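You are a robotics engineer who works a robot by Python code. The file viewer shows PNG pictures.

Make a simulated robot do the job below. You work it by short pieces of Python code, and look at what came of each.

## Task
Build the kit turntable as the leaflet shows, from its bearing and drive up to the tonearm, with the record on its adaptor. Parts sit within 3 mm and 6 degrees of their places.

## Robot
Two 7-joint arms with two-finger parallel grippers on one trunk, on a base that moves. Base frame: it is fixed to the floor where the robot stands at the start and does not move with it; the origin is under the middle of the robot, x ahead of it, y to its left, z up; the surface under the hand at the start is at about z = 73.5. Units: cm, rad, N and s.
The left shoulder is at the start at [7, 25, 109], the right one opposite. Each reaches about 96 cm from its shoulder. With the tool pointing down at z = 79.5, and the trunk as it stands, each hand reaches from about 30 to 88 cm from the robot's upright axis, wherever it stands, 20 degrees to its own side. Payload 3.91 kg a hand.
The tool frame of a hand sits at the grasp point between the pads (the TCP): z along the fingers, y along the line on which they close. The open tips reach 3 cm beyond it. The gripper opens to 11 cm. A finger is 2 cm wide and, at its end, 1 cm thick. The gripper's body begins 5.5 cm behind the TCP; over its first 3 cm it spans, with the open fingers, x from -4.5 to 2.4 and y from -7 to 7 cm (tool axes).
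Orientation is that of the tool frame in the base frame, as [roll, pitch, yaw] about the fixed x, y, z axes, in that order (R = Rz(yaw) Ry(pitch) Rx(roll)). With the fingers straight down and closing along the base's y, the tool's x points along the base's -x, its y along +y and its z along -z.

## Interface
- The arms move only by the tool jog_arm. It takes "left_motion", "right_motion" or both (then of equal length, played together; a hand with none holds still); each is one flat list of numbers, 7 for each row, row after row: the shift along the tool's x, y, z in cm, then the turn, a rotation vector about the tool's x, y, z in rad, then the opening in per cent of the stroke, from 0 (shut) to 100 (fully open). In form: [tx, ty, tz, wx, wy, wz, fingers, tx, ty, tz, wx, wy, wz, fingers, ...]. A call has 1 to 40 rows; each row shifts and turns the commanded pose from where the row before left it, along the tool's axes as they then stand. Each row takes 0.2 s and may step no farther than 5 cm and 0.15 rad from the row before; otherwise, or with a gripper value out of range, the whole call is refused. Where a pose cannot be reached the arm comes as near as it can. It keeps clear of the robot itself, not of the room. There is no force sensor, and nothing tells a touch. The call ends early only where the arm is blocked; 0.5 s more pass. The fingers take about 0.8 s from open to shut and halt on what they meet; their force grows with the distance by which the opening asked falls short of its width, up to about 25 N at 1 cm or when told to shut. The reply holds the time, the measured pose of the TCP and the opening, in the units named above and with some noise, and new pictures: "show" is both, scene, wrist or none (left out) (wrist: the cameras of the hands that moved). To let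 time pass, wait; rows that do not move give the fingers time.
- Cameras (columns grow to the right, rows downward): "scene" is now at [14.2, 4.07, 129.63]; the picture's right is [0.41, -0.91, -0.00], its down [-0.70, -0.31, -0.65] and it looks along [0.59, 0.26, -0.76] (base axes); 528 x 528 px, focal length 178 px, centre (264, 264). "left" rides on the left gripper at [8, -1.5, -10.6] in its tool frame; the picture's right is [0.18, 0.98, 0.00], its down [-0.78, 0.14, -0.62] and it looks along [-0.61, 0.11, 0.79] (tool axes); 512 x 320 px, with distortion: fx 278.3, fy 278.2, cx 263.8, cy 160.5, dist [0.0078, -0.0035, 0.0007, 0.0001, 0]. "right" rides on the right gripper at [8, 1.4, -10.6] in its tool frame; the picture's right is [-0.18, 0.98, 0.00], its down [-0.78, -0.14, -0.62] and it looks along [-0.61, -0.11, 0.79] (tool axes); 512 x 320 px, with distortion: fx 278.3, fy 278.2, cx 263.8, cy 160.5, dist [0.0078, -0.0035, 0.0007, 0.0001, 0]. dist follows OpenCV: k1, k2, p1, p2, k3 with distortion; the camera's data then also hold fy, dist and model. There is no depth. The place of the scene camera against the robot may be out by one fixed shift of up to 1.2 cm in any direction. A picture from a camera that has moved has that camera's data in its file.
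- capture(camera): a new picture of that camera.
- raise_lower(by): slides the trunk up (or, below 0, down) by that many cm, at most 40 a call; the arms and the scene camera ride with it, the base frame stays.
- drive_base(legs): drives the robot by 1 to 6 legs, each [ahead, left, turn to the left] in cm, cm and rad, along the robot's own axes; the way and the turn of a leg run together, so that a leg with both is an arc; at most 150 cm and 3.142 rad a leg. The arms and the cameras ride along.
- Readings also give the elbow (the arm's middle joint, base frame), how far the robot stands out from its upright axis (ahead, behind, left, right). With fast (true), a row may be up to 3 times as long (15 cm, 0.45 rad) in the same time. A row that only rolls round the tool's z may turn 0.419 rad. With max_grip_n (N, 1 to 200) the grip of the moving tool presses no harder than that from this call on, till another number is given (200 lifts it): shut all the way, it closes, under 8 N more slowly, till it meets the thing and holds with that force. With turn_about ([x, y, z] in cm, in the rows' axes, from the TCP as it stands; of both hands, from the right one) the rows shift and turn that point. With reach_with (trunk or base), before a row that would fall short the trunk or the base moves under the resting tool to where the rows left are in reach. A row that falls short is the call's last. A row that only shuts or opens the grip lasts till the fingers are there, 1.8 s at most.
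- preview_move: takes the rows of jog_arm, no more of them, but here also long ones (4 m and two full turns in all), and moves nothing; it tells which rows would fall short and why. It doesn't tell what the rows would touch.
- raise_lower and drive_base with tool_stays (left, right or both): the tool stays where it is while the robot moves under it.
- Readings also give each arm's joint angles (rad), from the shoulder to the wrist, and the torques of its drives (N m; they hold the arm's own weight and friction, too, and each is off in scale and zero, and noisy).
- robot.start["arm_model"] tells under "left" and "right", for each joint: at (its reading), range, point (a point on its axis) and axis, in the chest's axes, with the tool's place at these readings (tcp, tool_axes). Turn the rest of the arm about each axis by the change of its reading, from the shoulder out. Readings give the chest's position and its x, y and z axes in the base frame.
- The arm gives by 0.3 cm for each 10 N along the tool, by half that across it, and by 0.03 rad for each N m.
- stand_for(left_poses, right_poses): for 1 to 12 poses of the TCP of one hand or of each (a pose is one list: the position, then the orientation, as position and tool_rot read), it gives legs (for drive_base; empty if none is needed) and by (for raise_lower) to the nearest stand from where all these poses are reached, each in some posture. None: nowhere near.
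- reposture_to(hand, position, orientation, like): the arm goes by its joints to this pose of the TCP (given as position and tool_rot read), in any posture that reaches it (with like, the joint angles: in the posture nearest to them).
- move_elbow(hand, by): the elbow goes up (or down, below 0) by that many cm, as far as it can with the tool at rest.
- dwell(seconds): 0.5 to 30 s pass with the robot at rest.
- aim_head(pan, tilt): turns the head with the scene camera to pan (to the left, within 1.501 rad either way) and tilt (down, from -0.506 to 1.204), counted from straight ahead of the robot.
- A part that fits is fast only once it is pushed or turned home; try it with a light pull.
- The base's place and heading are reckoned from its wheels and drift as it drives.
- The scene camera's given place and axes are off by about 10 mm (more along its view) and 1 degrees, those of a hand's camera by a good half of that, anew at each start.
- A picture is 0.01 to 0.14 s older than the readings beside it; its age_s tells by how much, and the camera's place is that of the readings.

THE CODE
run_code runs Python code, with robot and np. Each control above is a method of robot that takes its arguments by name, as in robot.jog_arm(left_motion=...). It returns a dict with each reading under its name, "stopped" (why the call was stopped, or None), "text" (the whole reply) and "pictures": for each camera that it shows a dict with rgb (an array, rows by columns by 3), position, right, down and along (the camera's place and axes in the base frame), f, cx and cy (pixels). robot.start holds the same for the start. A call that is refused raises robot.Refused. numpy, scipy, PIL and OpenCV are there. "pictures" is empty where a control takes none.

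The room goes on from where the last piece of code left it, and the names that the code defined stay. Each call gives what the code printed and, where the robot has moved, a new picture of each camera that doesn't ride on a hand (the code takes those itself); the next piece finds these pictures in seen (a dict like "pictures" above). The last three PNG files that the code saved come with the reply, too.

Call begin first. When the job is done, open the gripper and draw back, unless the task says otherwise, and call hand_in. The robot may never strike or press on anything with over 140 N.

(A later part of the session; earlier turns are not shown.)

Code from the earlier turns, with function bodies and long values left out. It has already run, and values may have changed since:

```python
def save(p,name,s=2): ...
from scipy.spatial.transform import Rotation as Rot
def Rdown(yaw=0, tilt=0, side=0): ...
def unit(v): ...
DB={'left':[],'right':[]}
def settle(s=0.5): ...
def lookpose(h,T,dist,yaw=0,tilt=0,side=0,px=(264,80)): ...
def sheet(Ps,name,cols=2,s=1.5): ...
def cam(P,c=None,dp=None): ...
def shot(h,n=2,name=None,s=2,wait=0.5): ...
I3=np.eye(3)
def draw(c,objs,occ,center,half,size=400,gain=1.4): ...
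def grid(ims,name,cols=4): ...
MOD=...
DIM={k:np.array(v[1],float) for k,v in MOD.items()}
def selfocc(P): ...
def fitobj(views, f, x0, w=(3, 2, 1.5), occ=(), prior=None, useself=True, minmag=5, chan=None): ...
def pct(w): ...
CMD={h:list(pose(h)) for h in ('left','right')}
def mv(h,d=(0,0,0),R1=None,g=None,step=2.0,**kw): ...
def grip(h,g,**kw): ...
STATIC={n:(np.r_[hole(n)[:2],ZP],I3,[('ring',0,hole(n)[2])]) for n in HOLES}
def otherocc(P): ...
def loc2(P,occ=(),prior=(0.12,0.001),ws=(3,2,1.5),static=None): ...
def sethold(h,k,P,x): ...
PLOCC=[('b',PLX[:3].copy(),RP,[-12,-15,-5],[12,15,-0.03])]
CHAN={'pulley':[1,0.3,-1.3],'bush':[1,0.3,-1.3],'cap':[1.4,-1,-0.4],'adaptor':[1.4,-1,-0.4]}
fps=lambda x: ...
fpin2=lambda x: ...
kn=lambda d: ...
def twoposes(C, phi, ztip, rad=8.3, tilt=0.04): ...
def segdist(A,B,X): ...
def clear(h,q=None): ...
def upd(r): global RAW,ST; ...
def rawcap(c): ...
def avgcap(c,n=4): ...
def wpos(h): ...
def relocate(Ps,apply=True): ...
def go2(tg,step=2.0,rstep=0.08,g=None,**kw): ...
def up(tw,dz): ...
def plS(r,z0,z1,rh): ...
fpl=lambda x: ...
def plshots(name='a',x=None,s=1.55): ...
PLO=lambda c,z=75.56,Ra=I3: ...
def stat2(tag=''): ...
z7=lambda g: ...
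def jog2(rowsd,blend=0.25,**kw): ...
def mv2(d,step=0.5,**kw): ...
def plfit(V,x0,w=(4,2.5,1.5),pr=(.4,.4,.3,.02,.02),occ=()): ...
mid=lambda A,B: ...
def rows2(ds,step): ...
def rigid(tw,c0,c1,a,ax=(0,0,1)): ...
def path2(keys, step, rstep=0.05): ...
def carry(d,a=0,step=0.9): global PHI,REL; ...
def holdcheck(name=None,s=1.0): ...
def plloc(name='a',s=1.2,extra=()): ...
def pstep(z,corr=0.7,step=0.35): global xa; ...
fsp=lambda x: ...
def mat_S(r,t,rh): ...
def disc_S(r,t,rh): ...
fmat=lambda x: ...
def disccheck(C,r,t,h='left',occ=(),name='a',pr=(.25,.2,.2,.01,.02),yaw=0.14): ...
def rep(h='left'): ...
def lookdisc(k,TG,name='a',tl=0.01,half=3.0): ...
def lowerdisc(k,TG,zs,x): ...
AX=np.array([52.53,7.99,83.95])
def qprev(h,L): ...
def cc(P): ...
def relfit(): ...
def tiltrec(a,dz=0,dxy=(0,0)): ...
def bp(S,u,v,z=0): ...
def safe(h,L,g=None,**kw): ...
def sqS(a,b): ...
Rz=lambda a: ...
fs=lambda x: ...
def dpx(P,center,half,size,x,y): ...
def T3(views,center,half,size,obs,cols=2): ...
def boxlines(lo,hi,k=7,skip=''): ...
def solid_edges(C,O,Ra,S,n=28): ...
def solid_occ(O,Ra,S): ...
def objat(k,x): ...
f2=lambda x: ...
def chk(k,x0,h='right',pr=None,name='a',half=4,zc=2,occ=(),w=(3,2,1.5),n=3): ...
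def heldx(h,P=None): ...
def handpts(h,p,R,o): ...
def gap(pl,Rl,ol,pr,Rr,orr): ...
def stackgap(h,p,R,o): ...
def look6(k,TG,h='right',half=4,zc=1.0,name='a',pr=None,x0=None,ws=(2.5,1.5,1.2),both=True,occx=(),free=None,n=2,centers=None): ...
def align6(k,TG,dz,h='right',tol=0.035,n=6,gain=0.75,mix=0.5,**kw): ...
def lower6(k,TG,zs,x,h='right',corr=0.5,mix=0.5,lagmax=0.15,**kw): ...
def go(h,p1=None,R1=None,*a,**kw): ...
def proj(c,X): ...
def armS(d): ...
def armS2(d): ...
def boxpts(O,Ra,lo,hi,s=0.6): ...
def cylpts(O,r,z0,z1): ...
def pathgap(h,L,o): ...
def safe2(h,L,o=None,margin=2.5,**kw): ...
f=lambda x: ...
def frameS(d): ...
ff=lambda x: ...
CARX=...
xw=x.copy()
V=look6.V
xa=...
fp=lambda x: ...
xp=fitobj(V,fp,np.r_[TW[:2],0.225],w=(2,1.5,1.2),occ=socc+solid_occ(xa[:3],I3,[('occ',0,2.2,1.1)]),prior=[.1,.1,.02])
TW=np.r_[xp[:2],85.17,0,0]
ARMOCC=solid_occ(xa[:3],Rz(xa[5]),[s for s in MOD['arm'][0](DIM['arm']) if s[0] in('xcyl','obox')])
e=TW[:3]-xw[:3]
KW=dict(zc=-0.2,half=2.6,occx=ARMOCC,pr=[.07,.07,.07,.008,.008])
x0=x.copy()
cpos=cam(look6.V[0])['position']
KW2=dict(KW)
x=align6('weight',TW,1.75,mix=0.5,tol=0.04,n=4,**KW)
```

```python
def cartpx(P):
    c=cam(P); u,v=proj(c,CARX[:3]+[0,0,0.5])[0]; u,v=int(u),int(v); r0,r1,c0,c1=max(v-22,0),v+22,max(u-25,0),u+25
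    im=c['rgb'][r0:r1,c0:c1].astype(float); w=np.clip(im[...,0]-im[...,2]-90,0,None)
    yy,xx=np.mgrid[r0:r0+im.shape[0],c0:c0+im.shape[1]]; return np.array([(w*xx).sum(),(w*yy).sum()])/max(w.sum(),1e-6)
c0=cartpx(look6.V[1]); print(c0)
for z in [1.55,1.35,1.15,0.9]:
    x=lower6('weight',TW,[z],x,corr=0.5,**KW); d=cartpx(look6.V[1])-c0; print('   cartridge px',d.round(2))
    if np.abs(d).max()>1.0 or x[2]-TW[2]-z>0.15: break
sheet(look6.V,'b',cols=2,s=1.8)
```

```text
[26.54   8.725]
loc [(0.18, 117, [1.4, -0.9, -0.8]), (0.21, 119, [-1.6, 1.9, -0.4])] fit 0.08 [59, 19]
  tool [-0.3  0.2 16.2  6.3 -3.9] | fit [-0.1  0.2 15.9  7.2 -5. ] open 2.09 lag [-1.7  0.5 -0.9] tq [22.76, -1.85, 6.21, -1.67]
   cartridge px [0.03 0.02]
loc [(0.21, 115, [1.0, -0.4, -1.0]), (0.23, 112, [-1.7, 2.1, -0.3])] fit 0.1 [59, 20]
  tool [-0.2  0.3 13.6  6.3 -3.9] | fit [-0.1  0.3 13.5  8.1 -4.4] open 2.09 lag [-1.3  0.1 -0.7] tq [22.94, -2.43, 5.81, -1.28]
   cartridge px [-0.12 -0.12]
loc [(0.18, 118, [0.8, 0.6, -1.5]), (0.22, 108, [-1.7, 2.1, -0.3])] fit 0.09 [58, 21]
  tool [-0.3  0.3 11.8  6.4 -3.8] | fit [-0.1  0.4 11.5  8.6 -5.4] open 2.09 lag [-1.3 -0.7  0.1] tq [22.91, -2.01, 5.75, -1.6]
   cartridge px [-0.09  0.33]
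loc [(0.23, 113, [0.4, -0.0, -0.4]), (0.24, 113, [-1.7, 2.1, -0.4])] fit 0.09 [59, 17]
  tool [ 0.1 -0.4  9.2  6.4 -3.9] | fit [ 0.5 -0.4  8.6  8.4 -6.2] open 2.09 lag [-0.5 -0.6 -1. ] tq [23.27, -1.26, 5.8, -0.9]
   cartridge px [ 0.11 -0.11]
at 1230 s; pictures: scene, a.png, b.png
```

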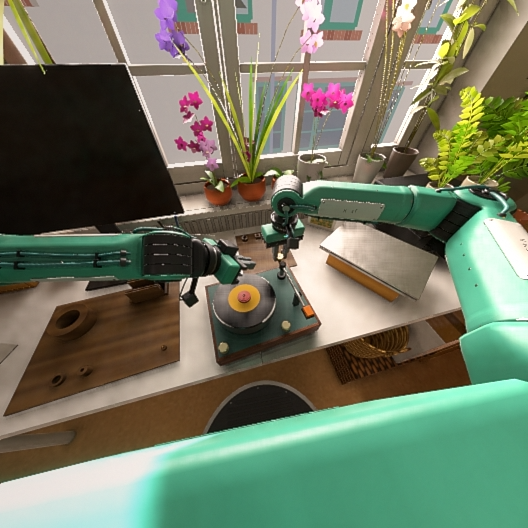

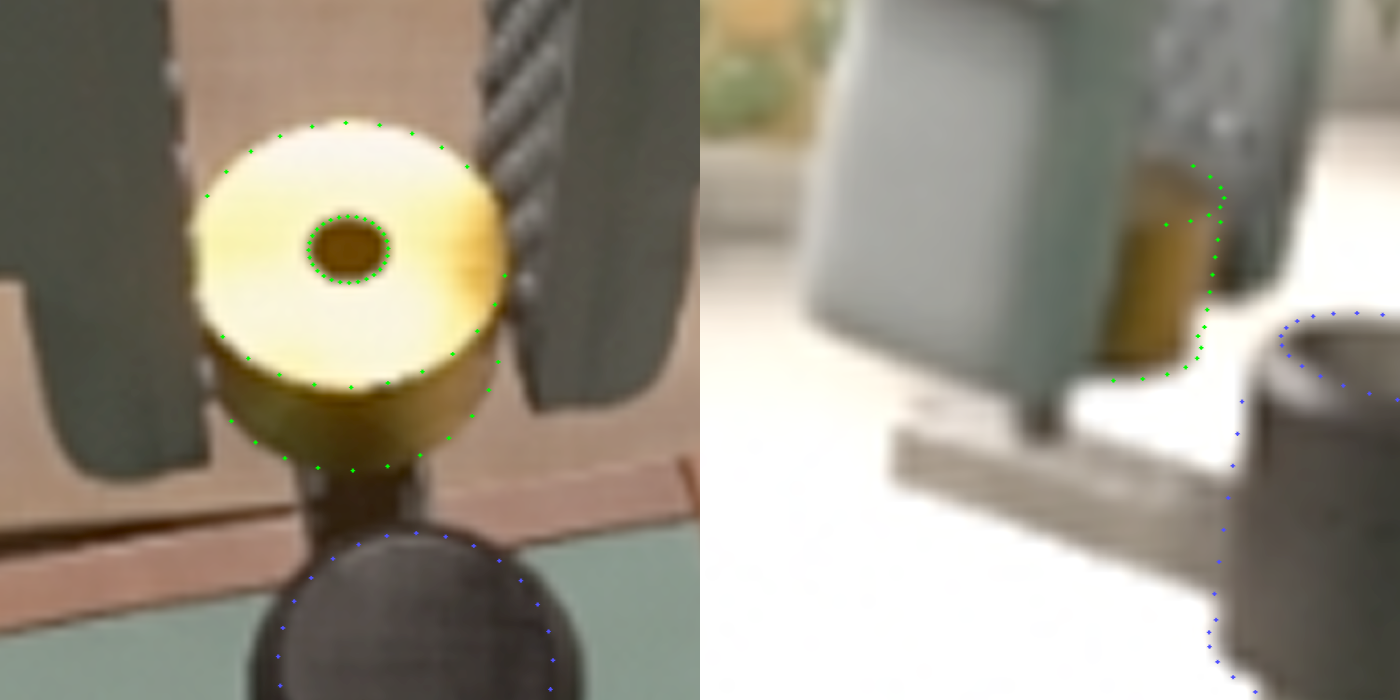

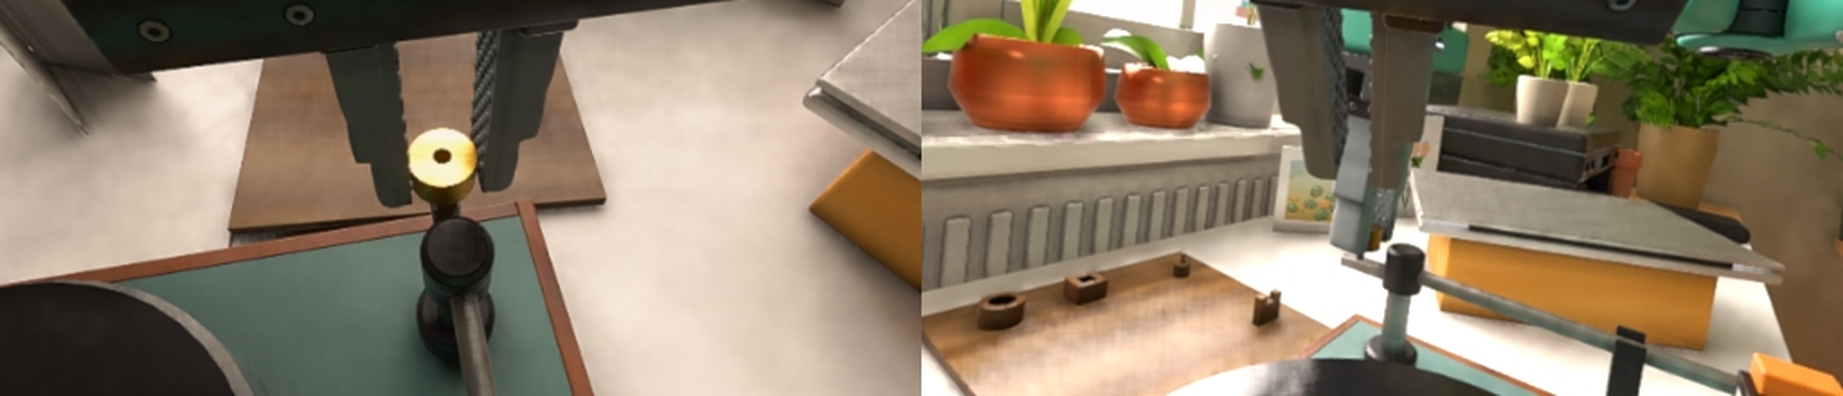

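```python
for z in [0.6,0.35,0.15]:
    x=lower6('weight',TW,[z],x,corr=0.4,**KW); d=cartpx(look6.V[1])-c0; print('   cartridge px',d.round(2))
    if np.abs(d).max()>1.0 or x[2]-TW[2]-z>0.15: break
if x[2]-TW[2]<0.3:
    grip('right',pct(3.6),max_grip_n=6); settle(0.8); mv('right',[0,0,3.5],step=0.6)
    x=look6('weight',TW,x0=TW,n=4,zc=0.3,half=3,occx=ARMOCC,pr=[.15,.15,.15,.03,.03]); WGX=x.copy(); print('   cartridge px',(cartpx(look6.V[1])-c0).round(2))
sheet(look6.V,'b',cols=2,s=1.8)
```

```text
loc [(0.25, 112, [0.1, 0.2, -0.3]), (0.24, 111, [-1.7, 2.2, -0.4])] fit 0.13 [57, 18]
  tool [-0.1 -0.3  6.3  6.5 -4.1] | fit [ 0.4 -0.2  5.7  8.1 -7.8] open 2.09 lag [-0.3 -0.9 -1. ] tq [23.14, -0.87, 5.91, -1.39]
   cartridge px [ 0.15 -0.01]
loc [(0.23, 113, [0.6, -0.0, -0.4]), (0.26, 112, [-1.7, 2.1, -0.4])] fit 0.18 [59, 16]
  tool [ 0.1 -0.2  3.8  6.5 -3.9] | fit [ 0.4 -0.2  3.4  7.6 -7.6] open 2.09 lag [-0.5 -0.7 -1. ] tq [22.83, -1.6, 5.59, -1.44]
   cartridge px [ 0.29 -0.28]
loc [(0.22, 112, [-0.1, 0.5, -0.4]), (0.23, 113, [-1.7, 2.1, -0.5])] fit 0.14 [55, 17]
  tool [ 0.2 -0.2  2.5  6.5 -4.2] | fit [ 0.4 -0.1  2.1  7.9 -7.5] open 2.09 lag [ 0.2 -1.2 -0.1] tq [22.35, -1.29, 5.18, -1.35]
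   cartridge px [0.29 0.41]
loc [(0.18, 114, [1.0, -0.0, 0.7]), (0.2, 113, [-1.7, 2.3, -0.3])] fit 0.19 [74, 70]
  tool [0. 0. 0. 0. 0.] | fit [  1.   -0.1   1.    8.4 -18.1] open 3.61 lag [-1.5 -0.5 -1.8] tq [22.72, -1.75, 5.88, -1.3]
   cartridge px [ 0.36 -0.07]
at 1237 s; pictures: scene, a.png, b.png
```

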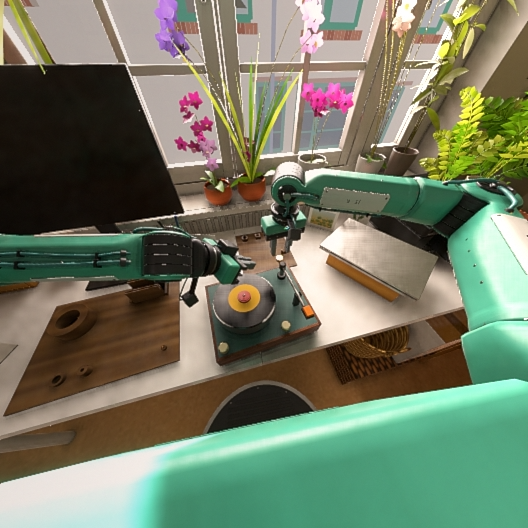

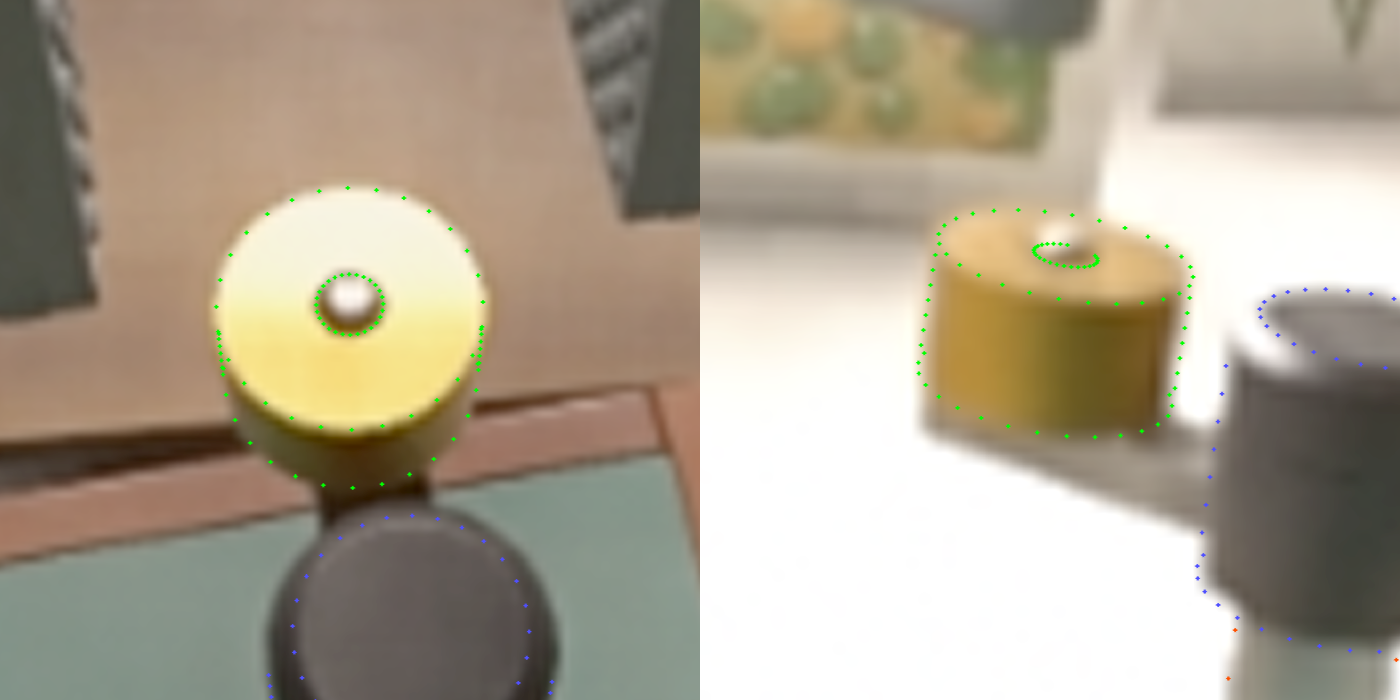

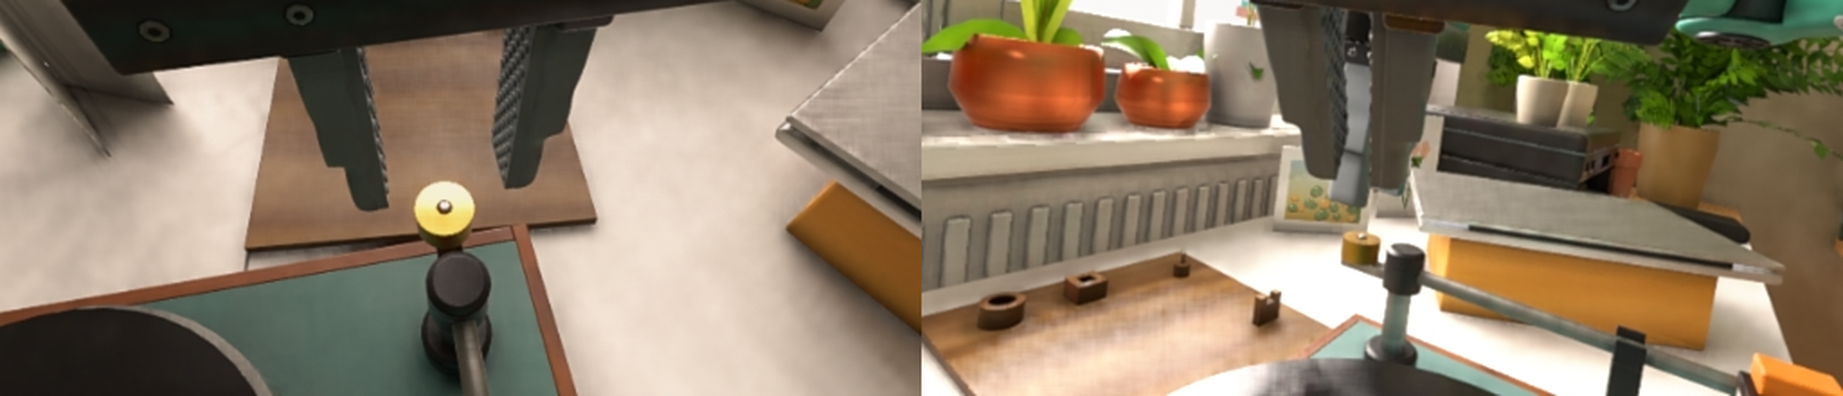

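```python
STATIC.pop('tpin',None)
mv('right',[0,0,4]); print(safe2('left',[([52,20,99],Rdown(-1.2,0.55))],o=11,max_grip_n=25))
print(safe2('right',[([57,-8,99],Rdown(0.4,0.05)),([50,-3,100],Rdown(0.5,0.0))],o=11))
F1=shot('right',4); F2=shot('left',4,wait=0)
AO=solid_occ(*objat('arm',xa))+solid_occ(*objat('cart',CARX))+solid_occ(*objat('weight',WGX))
for Q in (F1,F2): loc2(Q,AO); print(Q['res'],Q['n'],(Q['dp'][:3]*10).round(1))
oc=otherocc(F1)+otherocc(F2)
xad=fitobj([F1,F2],lambda x:objat('adaptor',x),np.r_[52.66,7.87,84.3,0.015,0.01],occ=[('c',np.r_[AX[:2],84.3],I3,-1,0.2,8.7)]+oc,prior=[.2,.2,.1,.02,.02],chan=CHAN['adaptor']); print('adaptor',xad,fitobj.info['n'])
xr=fitobj([F1,F2],lambda x:objat('rec',x),np.r_[52.66,7.87,84.3,0.015,0.01],occ=solid_occ(*objat('adaptor',xad))+oc,prior=[.2,.2,.1,.02,.02]); print('rec',xr,fitobj.info['n'],'off axis mm',np.hypot(*(xr[:2]-AX[:2]))*10)
sheet([F1,F2],'b',cols=2,s=1.9)
print([(P['id'],P['tp'].round(0).tolist()) for P in DB['left'] if P['tp'][1]>60])
```

```text
(7.5, 9.0)
(7.9, 11.6)
0.16809656493278213 247 [ 0.   0.9 -0.2]
0.13591722619620678 236 [0.5 0.4 0.3]
adaptor [52.745  7.94  84.307  0.017  0.025] [45, 83]
rec [52.753  7.974 84.259  0.011  0.024] [131, 164] off axis mm 2.2381247539890374
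[(133, [42.0, 62.0, 80.0]), (134, [42.0, 62.0, 80.0]), (135, [42.0, 62.0, 78.0]), (136, [42.0, 62.0, 78.0]), (137, [42.0, 62.0, 80.0]), (166, [65.0, 65.0, 102.0]), (167, [65.0, 65.0, 94.0]), (168, [65.0, 65.0, 87.0]), (169, [65.0, 65.0, 80.0]), (170, [65.0, 65.0, 80.0]), (171, [65.0, 65.0, 80.0]), (172, [65.0, 65.0, 81.0]), (173, [65.0, 65.0, 81.0]), (174, [65.0, 65.0, 85.0]), (175, [65.0, 65.0, 85.0]), (176, [55.0, 61.0, 88.0])]
at 1242 s; pictures: scene, b.png
```

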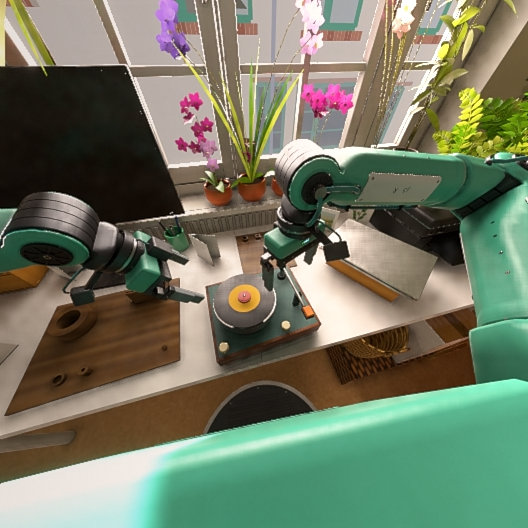

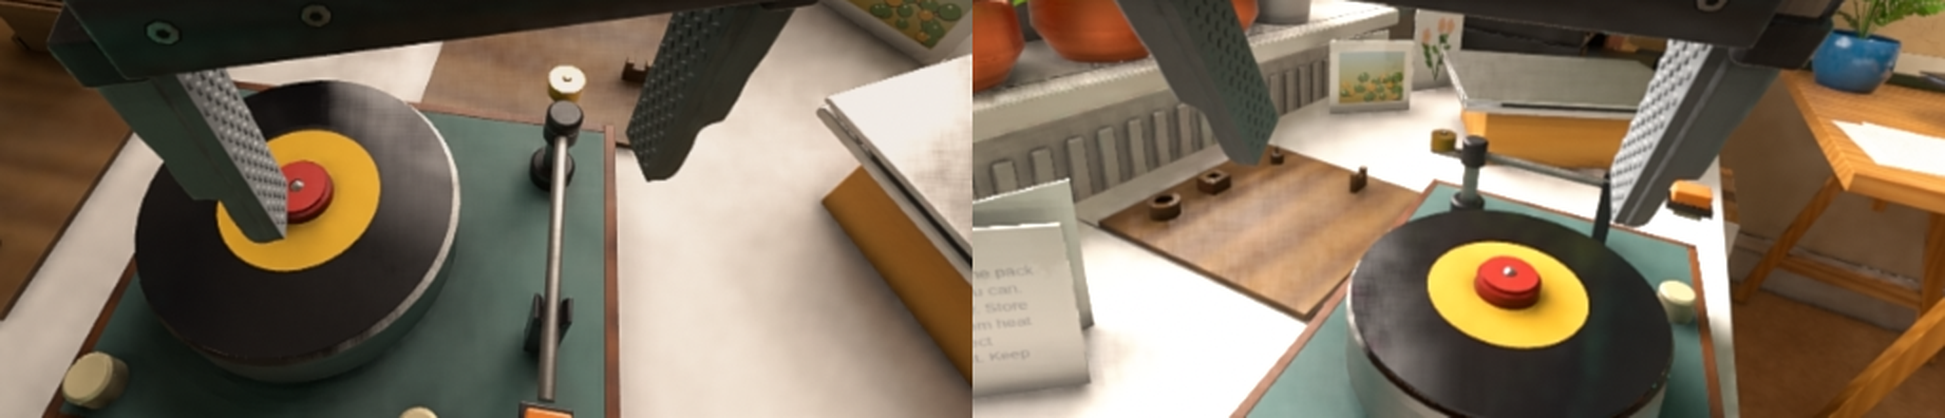

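```python
FV=[F1,F2]
def addview(h,T,d,yw,tl,row=90,sd=0):
    p,R=lookpose(h,T,d,yw,tl,sd,px=(264,row)); p0,R0=CMD[h]
    try: g=safe2(h,[(np.r_[p0[:2],max(p0[2],p[2])],R0),(np.r_[p[:2],max(p0[2],p[2])],R),(p,R)],o=11,margin=3.5)
    except RuntimeError as e: print(h,yw,str(e)[:120]); return
    P=shot(h,4); loc2(P,AO); P['oc']=otherocc(P); print(h,yw,g,round(P['res'],2),P['n'],(P['dp'][:3]*10).round(1)); FV.append(P)
T=[52.6,7.9,83]
safe2('left',[([50,28,102],Rdown(-0.8,0.3))])
addview('right',T,29,0.8,0.2,110); addview('right',T,30,0.1,0.05,120)
safe2('right',[([52,-16,102],Rdown(0.3,0.05))])
addview('left',T,29,-0.9,0.25,110); addview('left',T,29,-1.7,0.3,110); addview('left',T,29,-2.3,0.25,110)
oc=[]
xad=fitobj(FV[2:],lambda x:objat('adaptor',x),xad,occ=[('c',np.r_[AX[:2],84.3],I3,-1,0.2,8.7)],prior=[.2,.2,.1,.02,.02],chan=CHAN['adaptor']); print('adaptor',xad,fitobj.info['n'],np.hypot(*(xad[:2]-AX[:2]))*10)
xr=fitobj(FV[2:],lambda x:objat('rec',x),xr,occ=solid_occ(*objat('adaptor',xad)),prior=[.2,.2,.1,.02,.02]); print('rec',xr,fitobj.info['n'],'off axis mm',np.hypot(*(xr[:2]-AX[:2]))*10)
fpl=lambda x:(x[:3],Rot.from_rotvec([x[3],x[4],0]).as_matrix(),[('occ',0,3.3,x[5]),('ring',0,x[5],100),('cyl_s',0,3.1,x[5])])
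xpl=fitobj(FV[2:],fpl,[52.68,7.95,80.55,xr[3],xr[4],9.02],occ=PLOCC+AO+solid_occ(*STATIC['knobA'])+solid_occ(*STATIC['knobB'])+solid_occ(*STATIC['rest']),prior=[.2,.2,.1,.002,.002,.03]); print('platter bottom',xpl,fitobj.info['n'],fitobj.info['med'],np.hypot(*(xpl[:2]-AX[:2]))*10,'top',np.hypot(*(xpl[:2]+3.4*np.array([xpl[4],-xpl[3]])-AX[:2]))*10)
grid([draw(cam(P),[objat('rec',xr),objat('adaptor',xad),fpl(xpl)],selfocc(P),np.array(T),11.5,620) for P in FV[2:]],'a',3)
```

```text
right 0.8 (9.3, 12.0) 0.16 215 [0.1 1.  0. ]
right 0.1 (9.5, 6.0) 0.12 241 [0.4 0.4 0.4]
left -0.9 (9.0, 18.4) 0.16 247 [-0.7  0.8  0.3]
left -1.7 (8.6, 18.4) 0.15 307 [-0.9  0.9  0.2]
left -2.3 (8.7, 18.5) 0.13 247 [-0.3  0.1 -0.3]
adaptor [52.73   7.964 84.304  0.018  0.023] [87, 66, 83, 82, 81] 2.0131715395200707
rec [52.745  7.991 84.257  0.009  0.022] [170, 183, 177, 177, 181] off axis mm 2.1471160126763236
platter bottom [52.685  7.936 80.532  0.01   0.022  9.014] [36, 36, 39, 43, 29] 0.18553401559186922 1.6415998590284118 top 2.46666470721841
at 1263 s; pictures: scene, a.png
```

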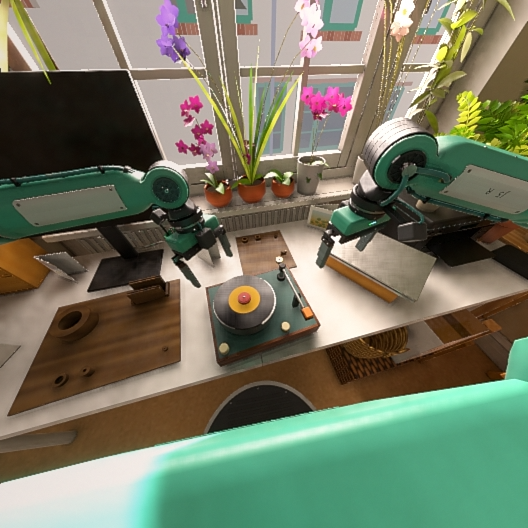

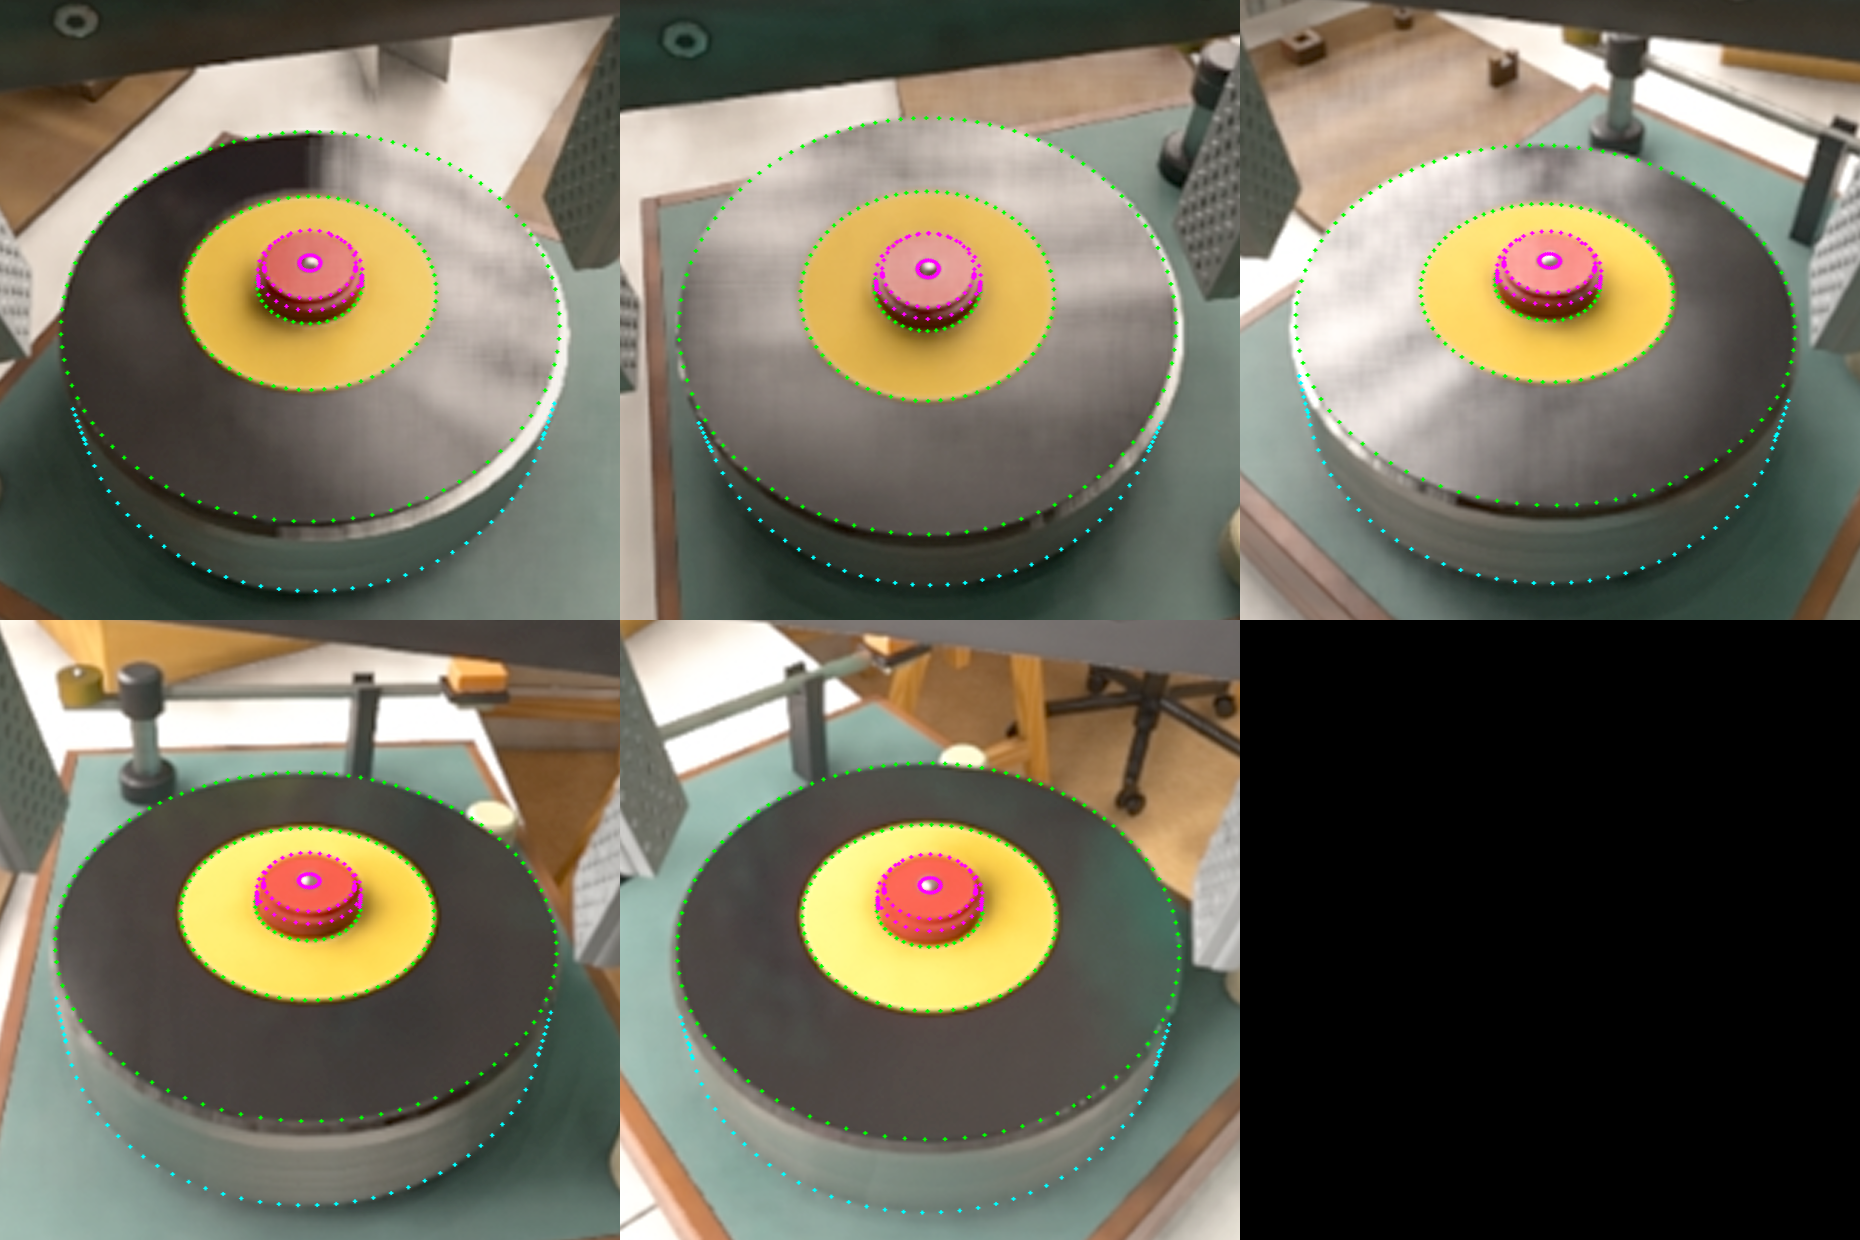

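```python
p0,R0=CMD['left']
print(safe2('left',[(p0+[0,3,5],R0),([50,32,104],Rdown(-0.9,0.35))],o=11))
print(safe2('right',[([48,-24,105],Rdown(0.45,0.2))],o=11))
r=robot.dwell(seconds=3); upd(r)
A=shot('left',3); B=shot('right',3,wait=0); sheet([A,B],'b',cols=2,s=1.9); rep('left'); rep('right')
S=rawcap('scene'); im=S['rgb'][205:385,170:350]; save(np.ascontiguousarray(im),'a.png',5.5)
```

```text
(9.6, 18.7)
(13.7, 35.7)
[ 49.9  31.9 103.9] elbow [ 31.  70. 115.] [1.953, 1.26, -1.532, 2.433, 1.852, -1.4, 0.304] leaflet [25.8 25.8] open 10.96
[ 48.1 -23.9 105. ] elbow [ 27. -56. 112.] [1.703, 1.388, -1.187, 2.416, -1.278, 1.723, -2.519] leaflet [106.7 101. ] open 10.96
at 1272 s; pictures: scene, b.png, a.png
```

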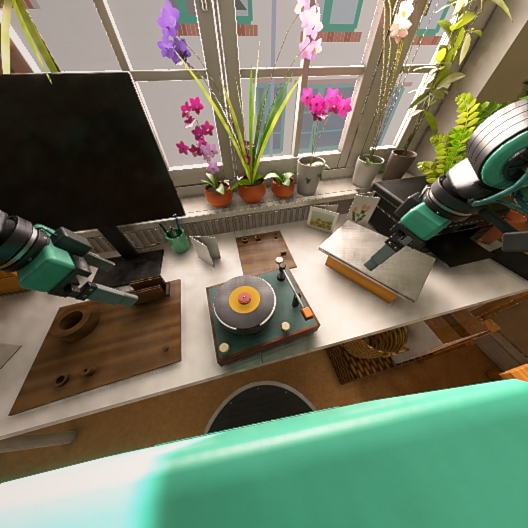

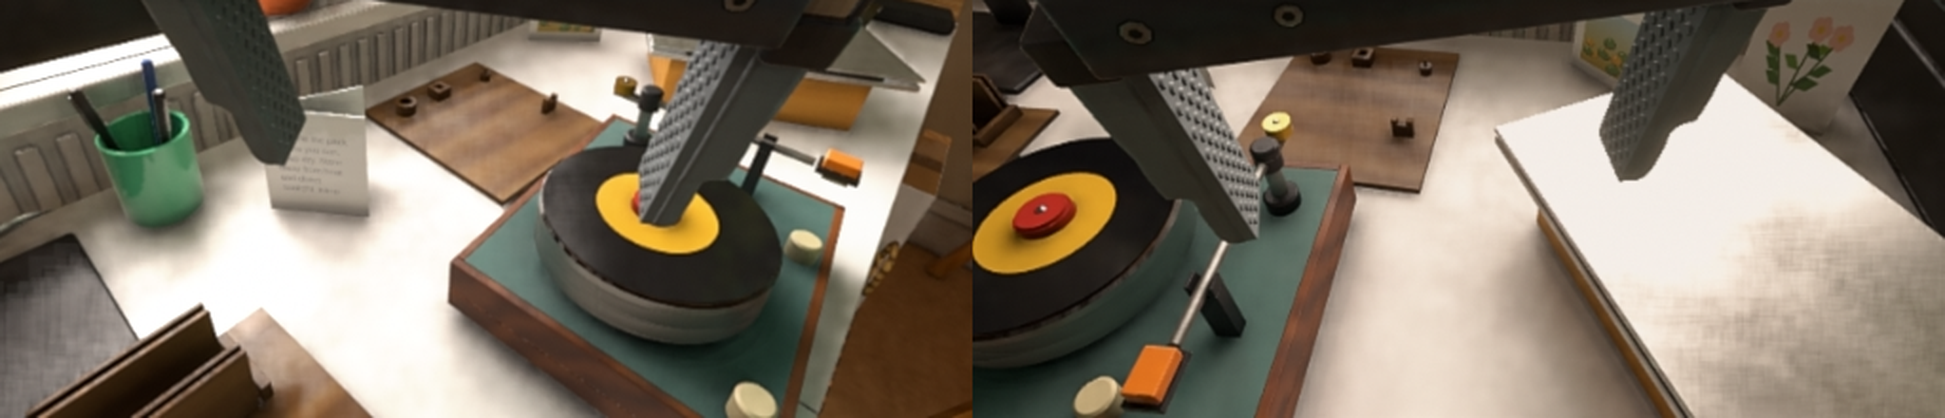

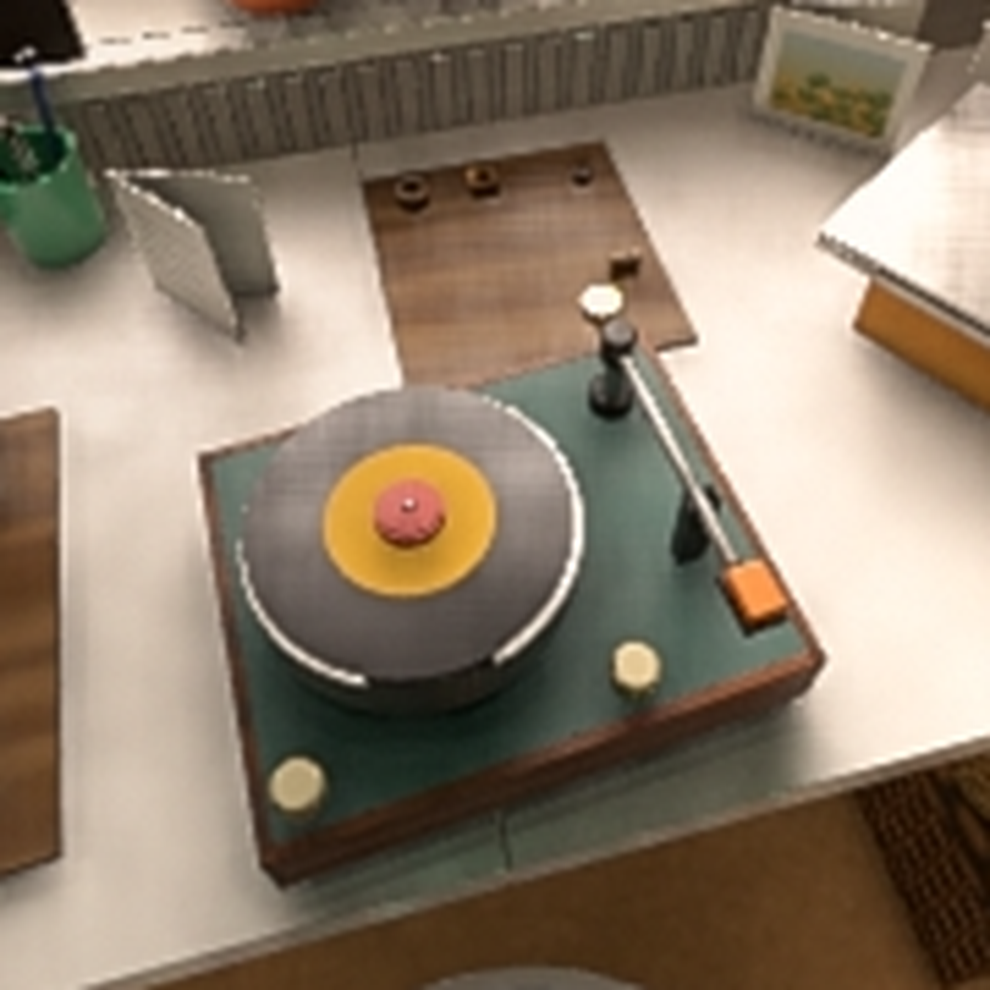

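Request:
hand_in()

```text
Handed in.
```

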